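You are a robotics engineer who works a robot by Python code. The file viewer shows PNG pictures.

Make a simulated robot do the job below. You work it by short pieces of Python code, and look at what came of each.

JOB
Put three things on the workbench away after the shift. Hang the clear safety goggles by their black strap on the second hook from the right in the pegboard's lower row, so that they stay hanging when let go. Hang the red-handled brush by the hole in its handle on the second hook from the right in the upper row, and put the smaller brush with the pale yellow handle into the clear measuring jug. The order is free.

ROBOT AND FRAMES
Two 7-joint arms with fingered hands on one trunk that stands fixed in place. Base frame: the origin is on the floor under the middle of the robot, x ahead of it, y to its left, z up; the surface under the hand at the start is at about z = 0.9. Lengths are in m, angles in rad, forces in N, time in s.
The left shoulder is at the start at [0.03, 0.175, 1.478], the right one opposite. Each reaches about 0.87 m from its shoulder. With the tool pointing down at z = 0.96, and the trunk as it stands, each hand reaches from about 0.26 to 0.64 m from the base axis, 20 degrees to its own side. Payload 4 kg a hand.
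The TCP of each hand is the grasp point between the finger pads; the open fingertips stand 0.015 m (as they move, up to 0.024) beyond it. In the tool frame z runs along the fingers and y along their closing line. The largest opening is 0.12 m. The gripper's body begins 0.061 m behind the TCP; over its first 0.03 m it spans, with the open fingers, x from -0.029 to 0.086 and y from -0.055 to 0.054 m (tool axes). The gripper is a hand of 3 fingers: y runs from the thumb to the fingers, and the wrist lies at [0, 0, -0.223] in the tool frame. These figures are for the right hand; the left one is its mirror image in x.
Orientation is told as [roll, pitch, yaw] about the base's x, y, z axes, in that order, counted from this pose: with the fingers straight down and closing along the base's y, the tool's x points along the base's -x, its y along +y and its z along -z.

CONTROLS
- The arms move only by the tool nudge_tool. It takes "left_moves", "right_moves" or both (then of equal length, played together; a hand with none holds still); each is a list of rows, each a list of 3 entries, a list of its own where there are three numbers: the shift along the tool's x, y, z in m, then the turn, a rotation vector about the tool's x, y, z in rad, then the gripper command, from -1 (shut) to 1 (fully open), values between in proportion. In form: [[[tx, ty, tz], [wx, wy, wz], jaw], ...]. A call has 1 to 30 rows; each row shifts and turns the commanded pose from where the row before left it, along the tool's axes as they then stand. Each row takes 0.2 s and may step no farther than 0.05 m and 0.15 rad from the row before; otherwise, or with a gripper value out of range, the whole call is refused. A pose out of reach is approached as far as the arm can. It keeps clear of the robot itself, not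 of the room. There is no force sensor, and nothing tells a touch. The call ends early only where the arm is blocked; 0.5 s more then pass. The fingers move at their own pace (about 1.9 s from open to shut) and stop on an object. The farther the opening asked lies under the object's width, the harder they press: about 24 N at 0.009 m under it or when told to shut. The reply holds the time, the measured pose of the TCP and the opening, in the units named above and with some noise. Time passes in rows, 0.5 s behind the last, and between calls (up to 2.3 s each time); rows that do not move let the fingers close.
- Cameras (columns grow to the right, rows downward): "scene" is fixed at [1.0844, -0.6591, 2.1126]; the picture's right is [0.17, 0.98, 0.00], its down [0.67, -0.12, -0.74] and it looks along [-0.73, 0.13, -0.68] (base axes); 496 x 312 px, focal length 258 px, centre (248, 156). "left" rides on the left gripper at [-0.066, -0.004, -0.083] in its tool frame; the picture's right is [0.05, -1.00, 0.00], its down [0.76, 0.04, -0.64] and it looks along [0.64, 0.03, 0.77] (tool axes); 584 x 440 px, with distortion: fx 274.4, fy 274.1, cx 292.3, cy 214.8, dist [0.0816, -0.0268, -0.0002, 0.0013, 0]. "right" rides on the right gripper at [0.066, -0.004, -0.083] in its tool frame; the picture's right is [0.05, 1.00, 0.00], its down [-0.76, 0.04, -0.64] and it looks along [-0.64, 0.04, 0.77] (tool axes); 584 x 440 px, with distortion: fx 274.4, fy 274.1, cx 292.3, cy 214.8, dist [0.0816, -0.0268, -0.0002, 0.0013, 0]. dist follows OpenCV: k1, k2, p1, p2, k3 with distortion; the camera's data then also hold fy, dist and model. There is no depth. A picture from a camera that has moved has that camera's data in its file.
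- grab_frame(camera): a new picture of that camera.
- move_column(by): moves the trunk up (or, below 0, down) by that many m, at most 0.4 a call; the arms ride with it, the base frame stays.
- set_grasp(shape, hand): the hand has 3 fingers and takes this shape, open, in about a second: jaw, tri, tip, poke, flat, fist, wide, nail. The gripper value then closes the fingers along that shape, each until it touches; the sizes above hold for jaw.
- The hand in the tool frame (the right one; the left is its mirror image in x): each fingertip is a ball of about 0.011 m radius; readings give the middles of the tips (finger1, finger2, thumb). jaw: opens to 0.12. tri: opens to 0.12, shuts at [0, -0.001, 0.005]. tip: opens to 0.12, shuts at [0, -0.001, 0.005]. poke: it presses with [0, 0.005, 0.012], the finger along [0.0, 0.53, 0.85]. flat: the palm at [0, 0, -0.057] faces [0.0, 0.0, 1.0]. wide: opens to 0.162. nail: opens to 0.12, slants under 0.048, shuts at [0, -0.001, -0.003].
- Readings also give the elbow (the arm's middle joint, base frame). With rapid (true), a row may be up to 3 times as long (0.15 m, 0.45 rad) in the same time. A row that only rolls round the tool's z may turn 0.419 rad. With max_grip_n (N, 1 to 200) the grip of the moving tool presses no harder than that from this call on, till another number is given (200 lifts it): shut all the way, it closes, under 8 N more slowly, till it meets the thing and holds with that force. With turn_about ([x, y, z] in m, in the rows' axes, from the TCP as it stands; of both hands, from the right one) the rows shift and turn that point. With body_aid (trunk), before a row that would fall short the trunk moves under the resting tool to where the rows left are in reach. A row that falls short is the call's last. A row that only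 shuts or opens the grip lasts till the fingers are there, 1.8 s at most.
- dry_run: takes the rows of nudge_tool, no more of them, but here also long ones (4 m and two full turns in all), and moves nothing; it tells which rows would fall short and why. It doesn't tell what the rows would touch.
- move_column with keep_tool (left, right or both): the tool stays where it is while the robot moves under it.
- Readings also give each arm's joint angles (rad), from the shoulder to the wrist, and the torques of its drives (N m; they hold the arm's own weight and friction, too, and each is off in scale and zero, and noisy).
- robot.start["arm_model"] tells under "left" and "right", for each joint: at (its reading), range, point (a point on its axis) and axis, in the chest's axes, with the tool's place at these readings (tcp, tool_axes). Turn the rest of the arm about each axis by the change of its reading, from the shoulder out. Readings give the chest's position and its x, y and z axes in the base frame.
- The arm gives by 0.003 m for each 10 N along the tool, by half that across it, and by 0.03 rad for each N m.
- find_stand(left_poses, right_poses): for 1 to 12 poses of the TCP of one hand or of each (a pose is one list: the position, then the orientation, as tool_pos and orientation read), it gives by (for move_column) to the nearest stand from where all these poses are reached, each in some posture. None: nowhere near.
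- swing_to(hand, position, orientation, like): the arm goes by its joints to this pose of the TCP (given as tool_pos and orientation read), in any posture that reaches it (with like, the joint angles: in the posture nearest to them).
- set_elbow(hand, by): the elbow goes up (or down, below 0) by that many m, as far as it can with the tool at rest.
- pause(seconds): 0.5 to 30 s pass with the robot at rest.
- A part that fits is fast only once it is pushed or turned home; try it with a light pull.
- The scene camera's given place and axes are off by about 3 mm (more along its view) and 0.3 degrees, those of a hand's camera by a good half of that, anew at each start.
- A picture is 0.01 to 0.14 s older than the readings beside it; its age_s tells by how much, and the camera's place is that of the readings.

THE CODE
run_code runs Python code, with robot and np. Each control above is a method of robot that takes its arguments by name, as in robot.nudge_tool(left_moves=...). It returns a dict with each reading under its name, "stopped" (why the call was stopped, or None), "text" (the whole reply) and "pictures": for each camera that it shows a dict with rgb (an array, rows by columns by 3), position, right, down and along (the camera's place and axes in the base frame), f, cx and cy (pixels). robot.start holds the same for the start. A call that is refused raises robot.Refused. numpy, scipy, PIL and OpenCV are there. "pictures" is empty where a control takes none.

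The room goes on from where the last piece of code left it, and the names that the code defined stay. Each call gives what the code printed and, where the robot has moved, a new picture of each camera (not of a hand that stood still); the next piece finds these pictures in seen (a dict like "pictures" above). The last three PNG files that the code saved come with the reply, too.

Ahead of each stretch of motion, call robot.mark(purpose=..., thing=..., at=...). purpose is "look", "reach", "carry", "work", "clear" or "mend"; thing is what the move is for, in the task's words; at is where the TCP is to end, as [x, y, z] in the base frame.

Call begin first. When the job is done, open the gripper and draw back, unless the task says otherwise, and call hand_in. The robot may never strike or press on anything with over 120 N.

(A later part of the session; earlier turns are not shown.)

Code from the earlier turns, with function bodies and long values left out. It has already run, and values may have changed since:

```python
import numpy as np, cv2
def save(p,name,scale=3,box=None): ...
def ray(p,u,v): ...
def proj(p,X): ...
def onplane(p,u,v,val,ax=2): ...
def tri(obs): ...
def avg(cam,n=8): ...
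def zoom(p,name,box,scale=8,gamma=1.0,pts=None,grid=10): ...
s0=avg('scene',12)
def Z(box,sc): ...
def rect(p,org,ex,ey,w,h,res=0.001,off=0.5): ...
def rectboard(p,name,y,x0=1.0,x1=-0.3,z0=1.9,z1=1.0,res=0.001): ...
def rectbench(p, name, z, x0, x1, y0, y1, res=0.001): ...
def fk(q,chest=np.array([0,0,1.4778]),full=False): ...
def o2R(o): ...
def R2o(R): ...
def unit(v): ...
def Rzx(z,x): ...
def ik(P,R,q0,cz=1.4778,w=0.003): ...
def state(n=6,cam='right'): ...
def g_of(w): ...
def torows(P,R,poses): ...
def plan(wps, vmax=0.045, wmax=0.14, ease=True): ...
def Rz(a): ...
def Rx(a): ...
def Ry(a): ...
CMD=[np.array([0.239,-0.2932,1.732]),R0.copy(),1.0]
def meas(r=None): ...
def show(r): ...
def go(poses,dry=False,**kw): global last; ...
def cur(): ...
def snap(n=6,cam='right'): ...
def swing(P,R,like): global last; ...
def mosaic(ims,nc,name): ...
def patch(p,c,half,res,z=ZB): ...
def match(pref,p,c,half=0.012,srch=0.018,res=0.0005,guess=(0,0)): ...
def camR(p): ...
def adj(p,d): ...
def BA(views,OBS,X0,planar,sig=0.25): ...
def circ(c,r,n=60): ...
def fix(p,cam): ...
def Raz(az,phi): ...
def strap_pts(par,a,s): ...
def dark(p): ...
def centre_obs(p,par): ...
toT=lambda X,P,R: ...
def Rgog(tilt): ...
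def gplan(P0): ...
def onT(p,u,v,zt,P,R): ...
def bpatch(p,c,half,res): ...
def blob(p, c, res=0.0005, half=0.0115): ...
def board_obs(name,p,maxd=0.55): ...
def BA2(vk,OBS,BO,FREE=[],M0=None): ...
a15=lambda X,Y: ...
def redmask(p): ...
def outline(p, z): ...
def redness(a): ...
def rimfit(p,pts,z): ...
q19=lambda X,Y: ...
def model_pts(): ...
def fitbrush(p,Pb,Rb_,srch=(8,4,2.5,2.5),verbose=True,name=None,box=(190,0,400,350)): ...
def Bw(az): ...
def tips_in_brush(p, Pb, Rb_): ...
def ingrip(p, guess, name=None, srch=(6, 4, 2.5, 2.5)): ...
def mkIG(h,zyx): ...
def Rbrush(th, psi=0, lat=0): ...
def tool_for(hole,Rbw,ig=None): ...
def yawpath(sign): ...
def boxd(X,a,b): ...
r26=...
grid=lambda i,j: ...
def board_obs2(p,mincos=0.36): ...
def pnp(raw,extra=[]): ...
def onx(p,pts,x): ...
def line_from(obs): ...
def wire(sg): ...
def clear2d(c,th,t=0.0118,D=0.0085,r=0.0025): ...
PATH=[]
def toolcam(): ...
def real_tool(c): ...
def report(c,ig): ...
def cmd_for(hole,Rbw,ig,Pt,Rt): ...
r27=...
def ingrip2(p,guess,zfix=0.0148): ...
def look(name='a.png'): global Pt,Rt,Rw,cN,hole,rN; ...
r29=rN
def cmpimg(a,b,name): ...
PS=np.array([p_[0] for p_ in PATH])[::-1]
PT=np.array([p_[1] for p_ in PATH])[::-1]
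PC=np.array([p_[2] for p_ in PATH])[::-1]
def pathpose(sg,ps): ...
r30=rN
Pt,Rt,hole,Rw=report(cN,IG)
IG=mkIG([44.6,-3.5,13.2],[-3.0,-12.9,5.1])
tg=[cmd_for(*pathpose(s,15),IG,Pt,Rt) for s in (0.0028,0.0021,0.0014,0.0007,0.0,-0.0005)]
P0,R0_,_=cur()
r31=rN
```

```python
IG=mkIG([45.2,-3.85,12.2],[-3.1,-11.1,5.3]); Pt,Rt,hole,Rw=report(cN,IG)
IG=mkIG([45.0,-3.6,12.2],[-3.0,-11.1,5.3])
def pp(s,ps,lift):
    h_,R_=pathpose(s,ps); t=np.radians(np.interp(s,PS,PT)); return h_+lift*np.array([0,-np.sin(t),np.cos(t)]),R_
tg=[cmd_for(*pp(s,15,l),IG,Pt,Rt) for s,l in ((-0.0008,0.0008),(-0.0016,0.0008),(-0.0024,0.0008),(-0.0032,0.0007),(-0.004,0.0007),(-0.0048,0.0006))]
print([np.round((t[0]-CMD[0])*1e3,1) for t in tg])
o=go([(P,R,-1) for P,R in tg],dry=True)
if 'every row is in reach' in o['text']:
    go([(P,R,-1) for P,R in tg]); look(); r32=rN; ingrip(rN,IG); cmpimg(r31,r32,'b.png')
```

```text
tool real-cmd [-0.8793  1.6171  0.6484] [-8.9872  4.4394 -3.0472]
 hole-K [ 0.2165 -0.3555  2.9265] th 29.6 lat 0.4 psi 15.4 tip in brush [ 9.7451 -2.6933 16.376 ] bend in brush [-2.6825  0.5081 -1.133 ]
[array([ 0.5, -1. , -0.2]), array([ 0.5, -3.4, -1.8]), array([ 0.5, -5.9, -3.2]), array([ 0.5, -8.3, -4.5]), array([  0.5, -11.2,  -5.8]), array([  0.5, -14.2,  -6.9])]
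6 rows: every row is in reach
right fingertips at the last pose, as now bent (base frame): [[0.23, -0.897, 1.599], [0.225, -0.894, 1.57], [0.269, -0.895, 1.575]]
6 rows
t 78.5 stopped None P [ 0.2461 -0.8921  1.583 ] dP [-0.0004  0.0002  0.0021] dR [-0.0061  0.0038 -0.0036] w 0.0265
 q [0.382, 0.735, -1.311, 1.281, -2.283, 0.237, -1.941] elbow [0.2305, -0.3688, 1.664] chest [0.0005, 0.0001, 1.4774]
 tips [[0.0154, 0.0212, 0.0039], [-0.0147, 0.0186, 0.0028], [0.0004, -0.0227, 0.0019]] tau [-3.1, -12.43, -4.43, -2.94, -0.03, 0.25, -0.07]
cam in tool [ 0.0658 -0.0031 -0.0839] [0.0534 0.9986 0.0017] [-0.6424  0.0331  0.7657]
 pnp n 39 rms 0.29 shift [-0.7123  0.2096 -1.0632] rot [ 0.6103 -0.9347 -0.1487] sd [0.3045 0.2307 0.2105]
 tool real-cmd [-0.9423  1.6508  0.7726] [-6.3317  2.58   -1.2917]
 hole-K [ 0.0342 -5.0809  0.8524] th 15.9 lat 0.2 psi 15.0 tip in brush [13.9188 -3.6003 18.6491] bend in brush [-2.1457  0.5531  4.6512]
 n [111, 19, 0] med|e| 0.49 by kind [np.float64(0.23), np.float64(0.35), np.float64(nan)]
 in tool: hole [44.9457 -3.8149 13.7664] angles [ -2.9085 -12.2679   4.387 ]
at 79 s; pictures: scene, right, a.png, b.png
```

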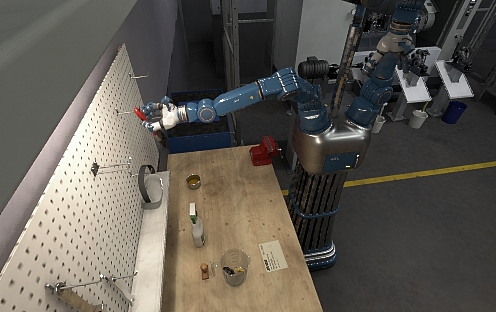

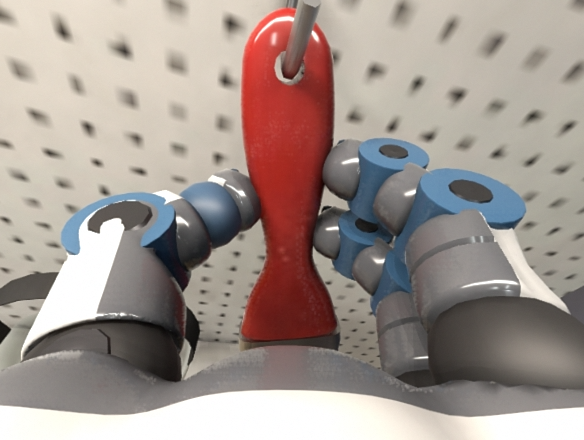

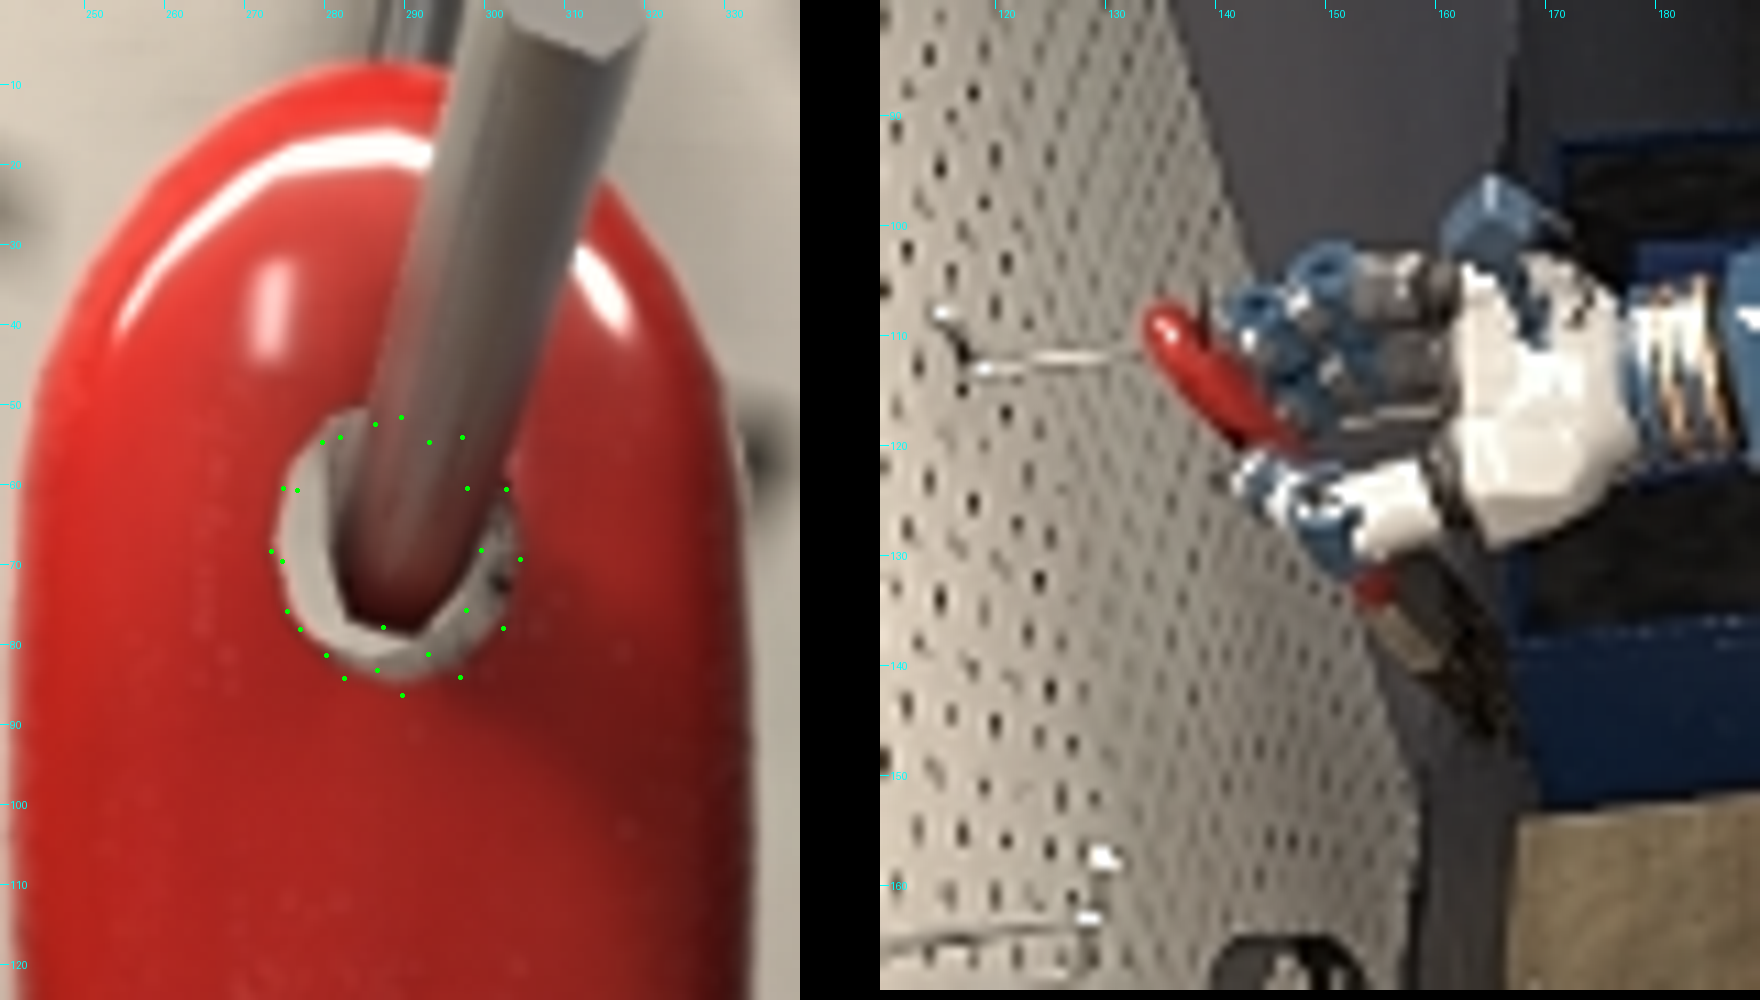

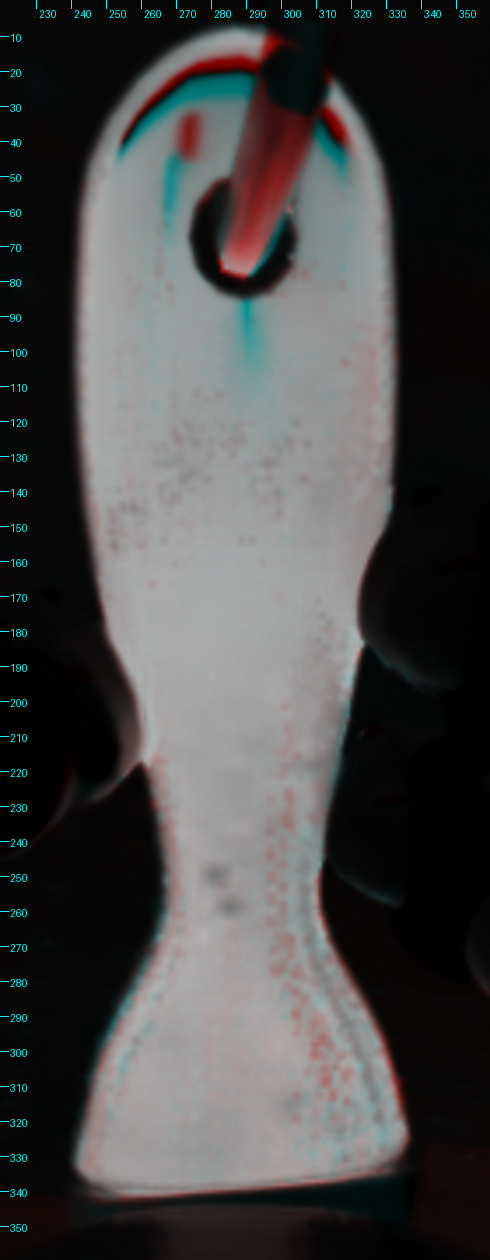

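```python
IG=mkIG([45.15,-3.8,12.3],[-3.0,-11.2,5.0]); Pt,Rt,hole,Rw=report(cN,IG)
def shaft(s,th,ps,lift=0.0): return wire(s)+np.array([0.0001,0,lift]),Rbrush(th,ps)
seq=[pp(-0.0056,15,0.0005),pp(-0.0064,14.5,0.0004),pp(-0.0074,14,0.0003),shaft(-0.009,4,13,0.0001),shaft(-0.012,2,11.5),shaft(-0.016,1,9.5),shaft(-0.021,0.8,7),shaft(-0.026,0.8,4.5),shaft(-0.031,0.8,2),shaft(-0.035,0.8,0.5),shaft(-0.037,0.8,0)]
tg=[(*cmd_for(h_,R_,IG,Pt,Rt),-1) for h_,R_ in seq]
o=go(tg,dry=True)
if 'every row is in reach' in o['text']:
    go(tg); look(); r33=rN; ingrip(rN,IG); cmpimg(r32,r33,'b.png')
```

```text
tool real-cmd [-0.9423  1.6508  0.7726] [-6.3317  2.58   -1.2917]
 hole-K [ 0.2586 -5.1954  0.9473] th 16.0 lat -0.1 psi 15.0 tip in brush [13.7103 -3.8811 18.7376] bend in brush [-2.3305  0.3431  4.7337]
11 rows: every row is in reach
right fingertips at the last pose, as now bent (base frame): [[0.237, -0.936, 1.589], [0.24, -0.94, 1.559], [0.281, -0.94, 1.576]]
11 rows
t 81.0 stopped None P [ 0.2588 -0.9358  1.5758] dP [ 0.0004 -0.0001  0.0008] dR [-0.0005  0.0061 -0.0032] w 0.0267
 q [0.642, 0.895, -1.115, 0.981, -2.026, 0.492, -1.881] elbow [0.2268, -0.4184, 1.5979] chest [0.0011, 0.0001, 1.4777]
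 tips [[0.0148, 0.0209, 0.0026], [-0.0142, 0.0199, 0.0017], [0.0004, -0.0227, 0.0019]] tau [-3.16, -16.24, -4.14, -4.03, -0.1, 0.49, -0.03]
cam in tool [ 0.0654 -0.0031 -0.0833] [ 0.0536  0.9985 -0.002 ] [-0.6445  0.0361  0.7638]
 pnp n 13 rms 0.35 shift [-0.6233  0.7762 -0.3351] rot [ 0.0847  0.5566 -0.4299] sd [0.3441 0.2968 0.3198]
 tool real-cmd [-0.4171  1.4397 -0.5457] [ 2.0895  5.7713 -5.548 ]
 hole-K [  0.7845 -37.5705  -1.8697] th 1.2 lat -0.1 psi 0.2 tip in brush [20.6548 -0.8583 46.9276] bend in brush [ 1.0521 -0.8686 37.6005]
 n [109, 18, 0] med|e| 0.46 by kind [np.float64(0.18), np.float64(0.28), np.float64(nan)]
 in tool: hole [44.5188 -3.8293 15.4697] angles [ -2.561  -15.2502   3.8659]
at 81 s; pictures: scene, right, a.png, b.png
```

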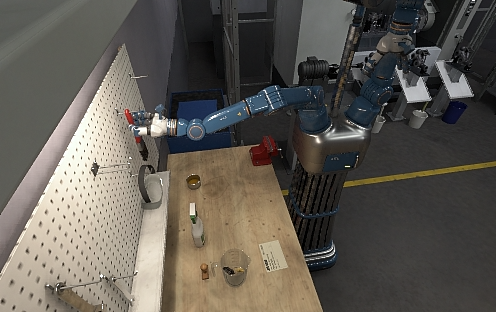

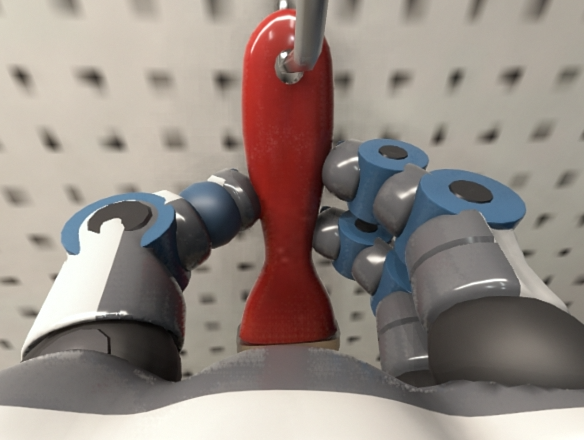

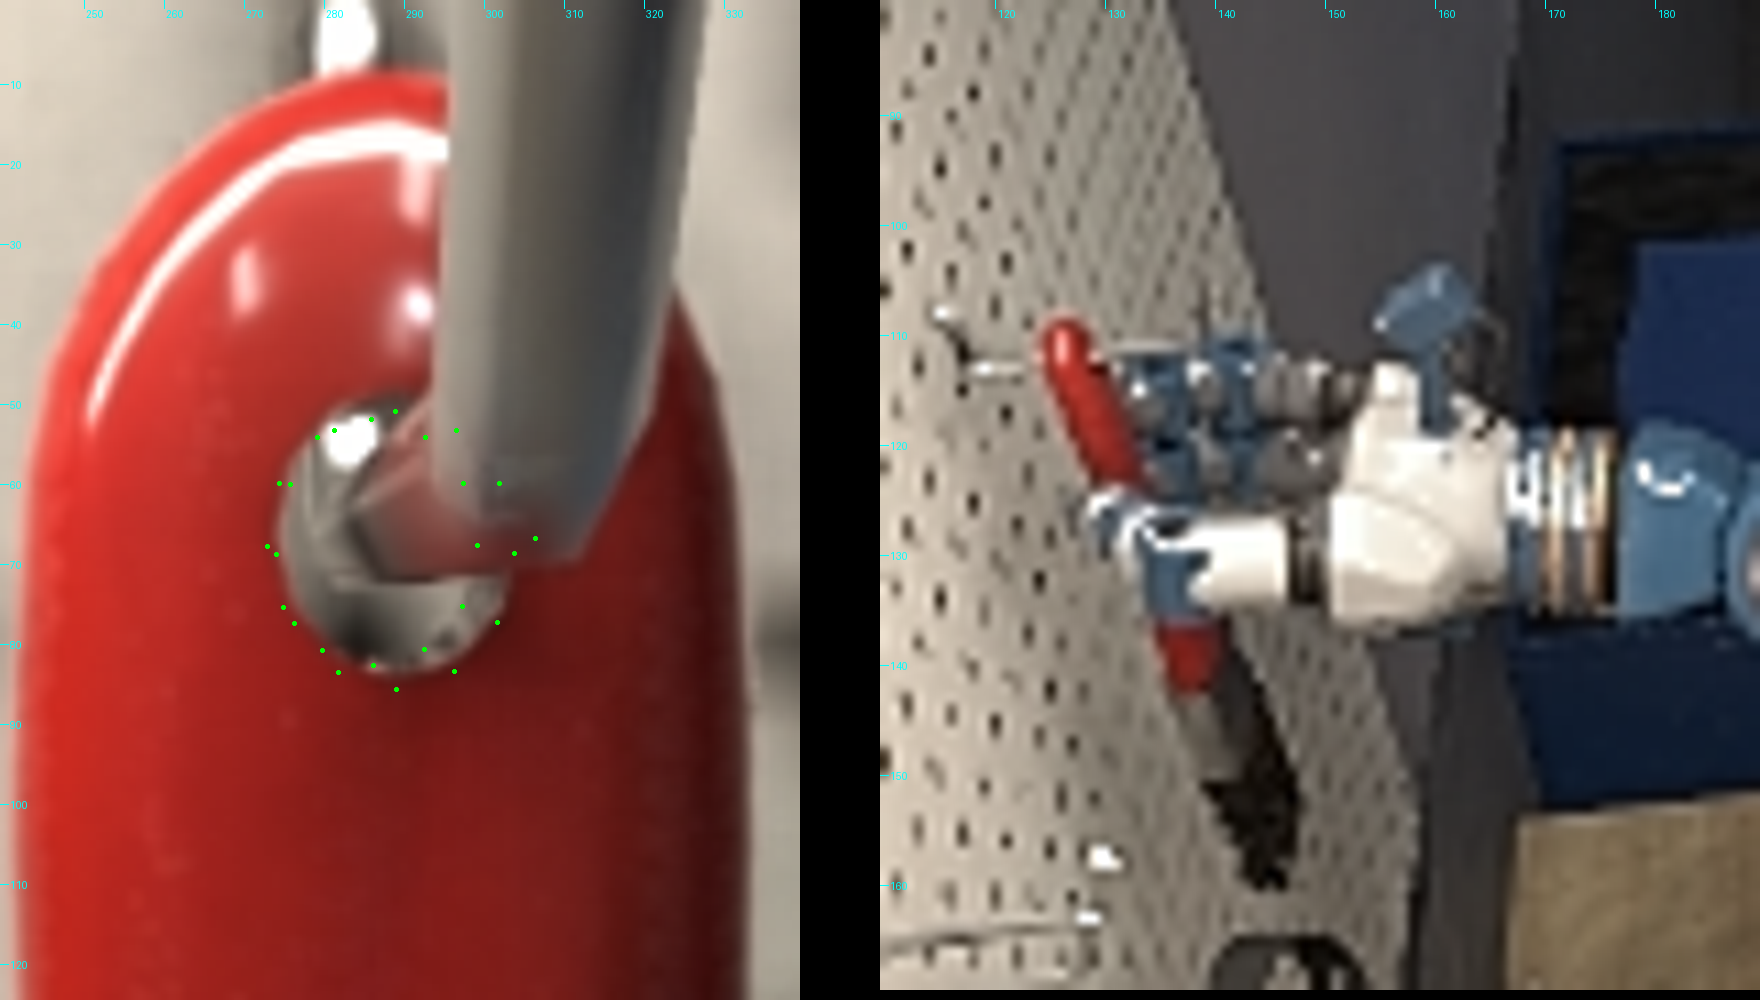

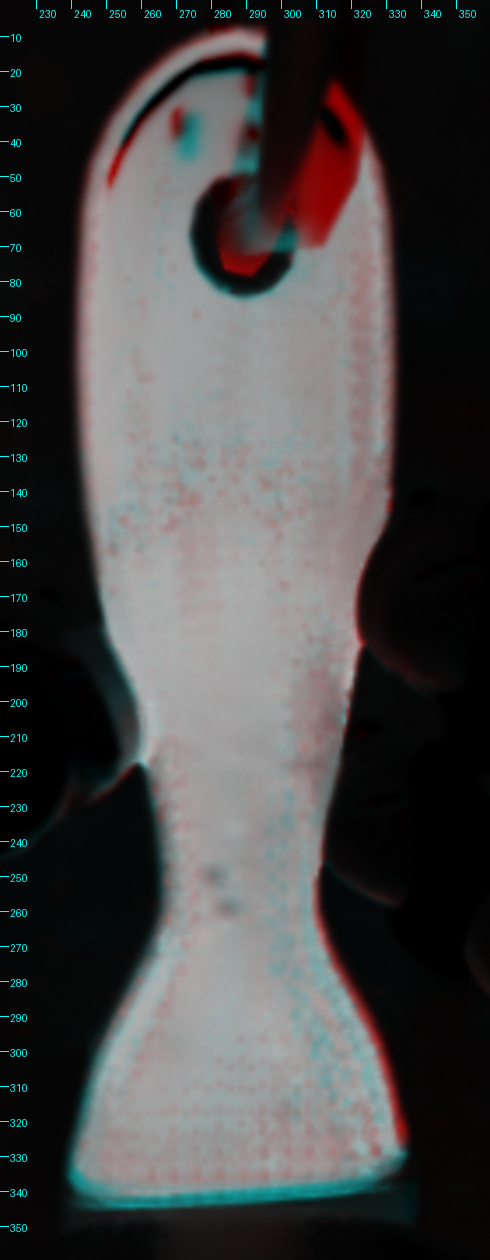

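```python
P0,R0_,_=cur(); Pend=P0+np.array([0,0.17,-0.025])
robot.mark(purpose='clear',thing='red-handled brush',at=list(map(float,Pend)))
seq=[(P0,R0_,g_of(0.045))]+[(P0+(Pend-P0)*s,R0_,g) for s,g in ((0.04,0),(0.13,0.3),(0.28,0.7),(0.48,1),(0.7,1),(0.9,1),(1,1))]
o=go(seq,dry=True)
if 'every row is in reach' in o['text']:
    go(seq)
    rF=snap(); save(rF,'a.png',2.5); sF=fix(avg('scene',10),'s'); save(sF,'b.png',3.5)
```

```text
8 rows: every row is in reach
right fingertips at the last pose, as now bent (base frame): [[0.237, -0.765, 1.564], [0.24, -0.769, 1.534], [0.281, -0.77, 1.551]]
8 rows
t 84.1 stopped None P [ 0.2596 -0.7659  1.549 ] dP [ 0.0012 -0.0002 -0.001 ] dR [ 0.0037  0.0003 -0.0026] w 0.1187
 q [0.061, 0.663, -1.23, 1.827, -2.304, 0.941, -1.646] elbow [0.2426, -0.3073, 1.7032] chest [0.0011, -0.0004, 1.4777]
 tips [[0.0145, 0.0706, 0.0037], [-0.0155, 0.0711, 0.0049], [0.0002, -0.0715, 0.0033]] tau [-3.33, -9.61, -4.73, -4.71, -0.09, 1.13, -0.08]
cam in tool [ 0.066  -0.002  -0.0828] [0.0535 0.9985 0.0009] [-0.6428  0.0337  0.7653]
at 84 s; pictures: scene, right, a.png, b.png
```

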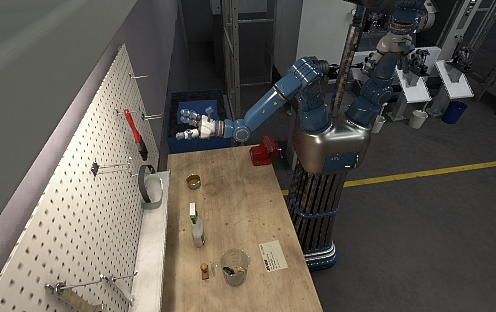

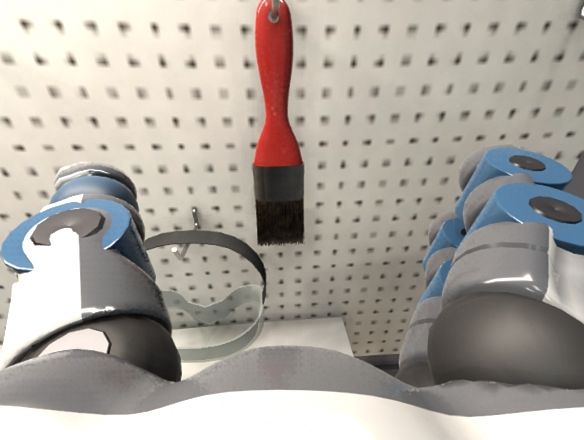

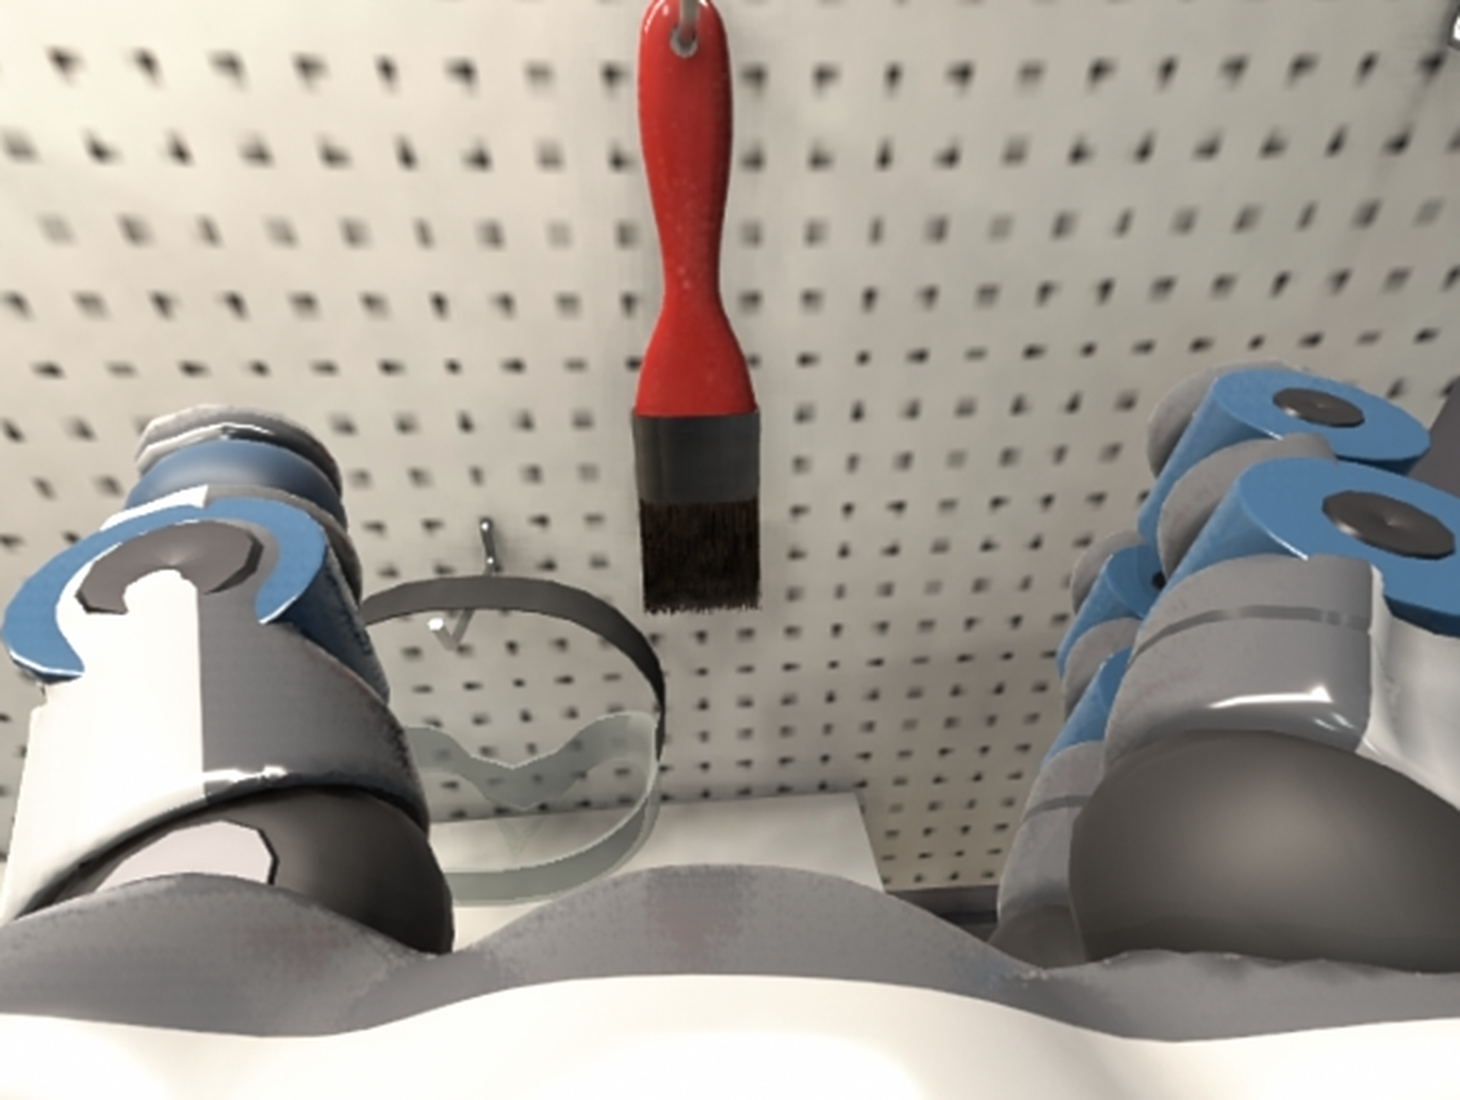

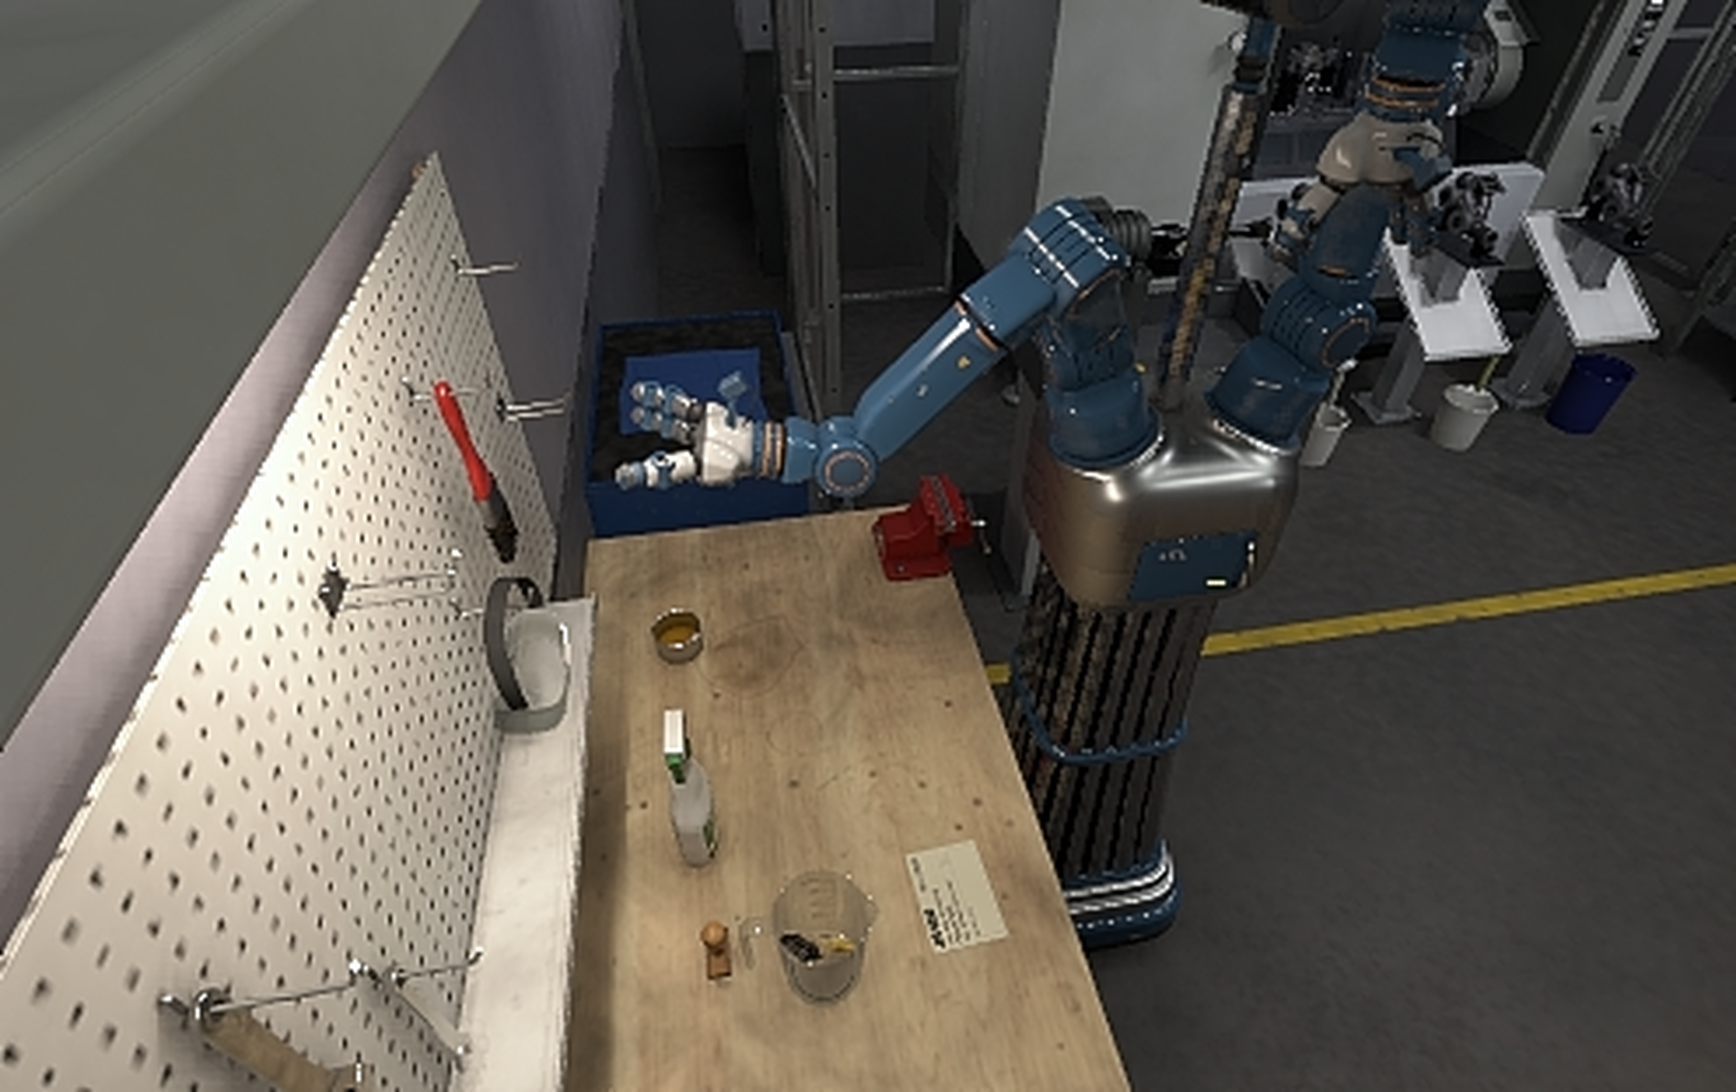

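```python
sG=avg('scene',10); rG=avg('right',6)
k=s0['rgb'][160:300,170:300].mean()/sG['rgb'][160:300,170:300].mean()
d=np.abs(sG['rgb']*k-s0['rgb']).mean(2)
a=zoom(s0,None,(20,90,310,312),3.2);b=zoom(sG,None,(20,90,310,312),3.2);c=zoom(np.repeat(np.clip(d*5,0,255)[...,None],3,2),None,(20,90,310,312),3.2)
e=zoom(sG,None,(205,240,260,295),12.9)
mosaic([a,b,c,e],2,'a.png')
print('brush change',np.abs(redness(rG['rgb'])-redness(rF['rgb']))[0:170,240:320].mean())
```

```text
brush change 0.0015181911666000132
at 84 s; pictures: a.png
```

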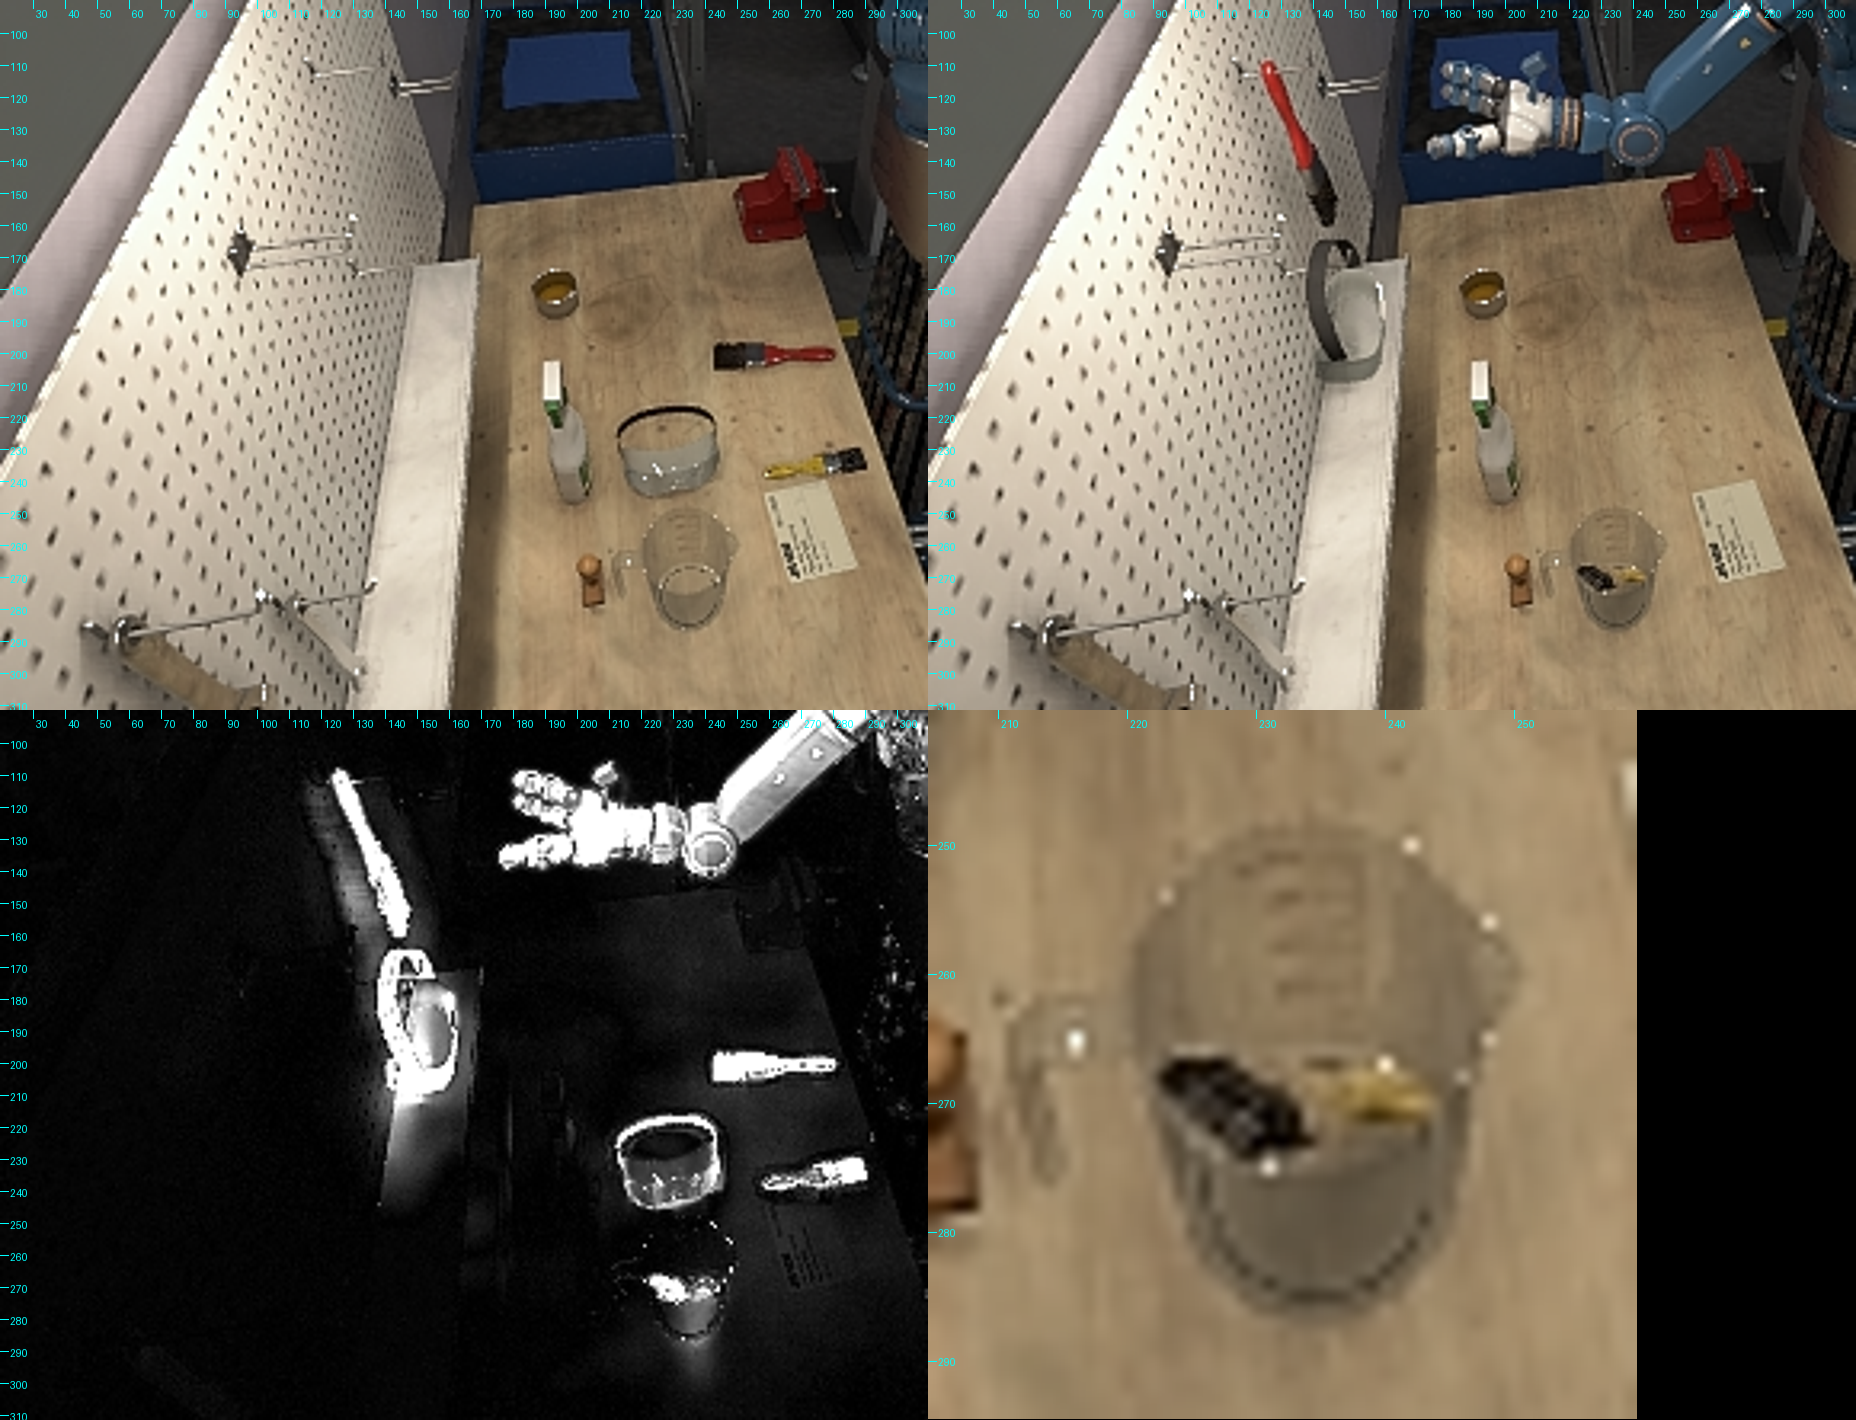

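Request:
hand_in()

```text
Handed in.
```

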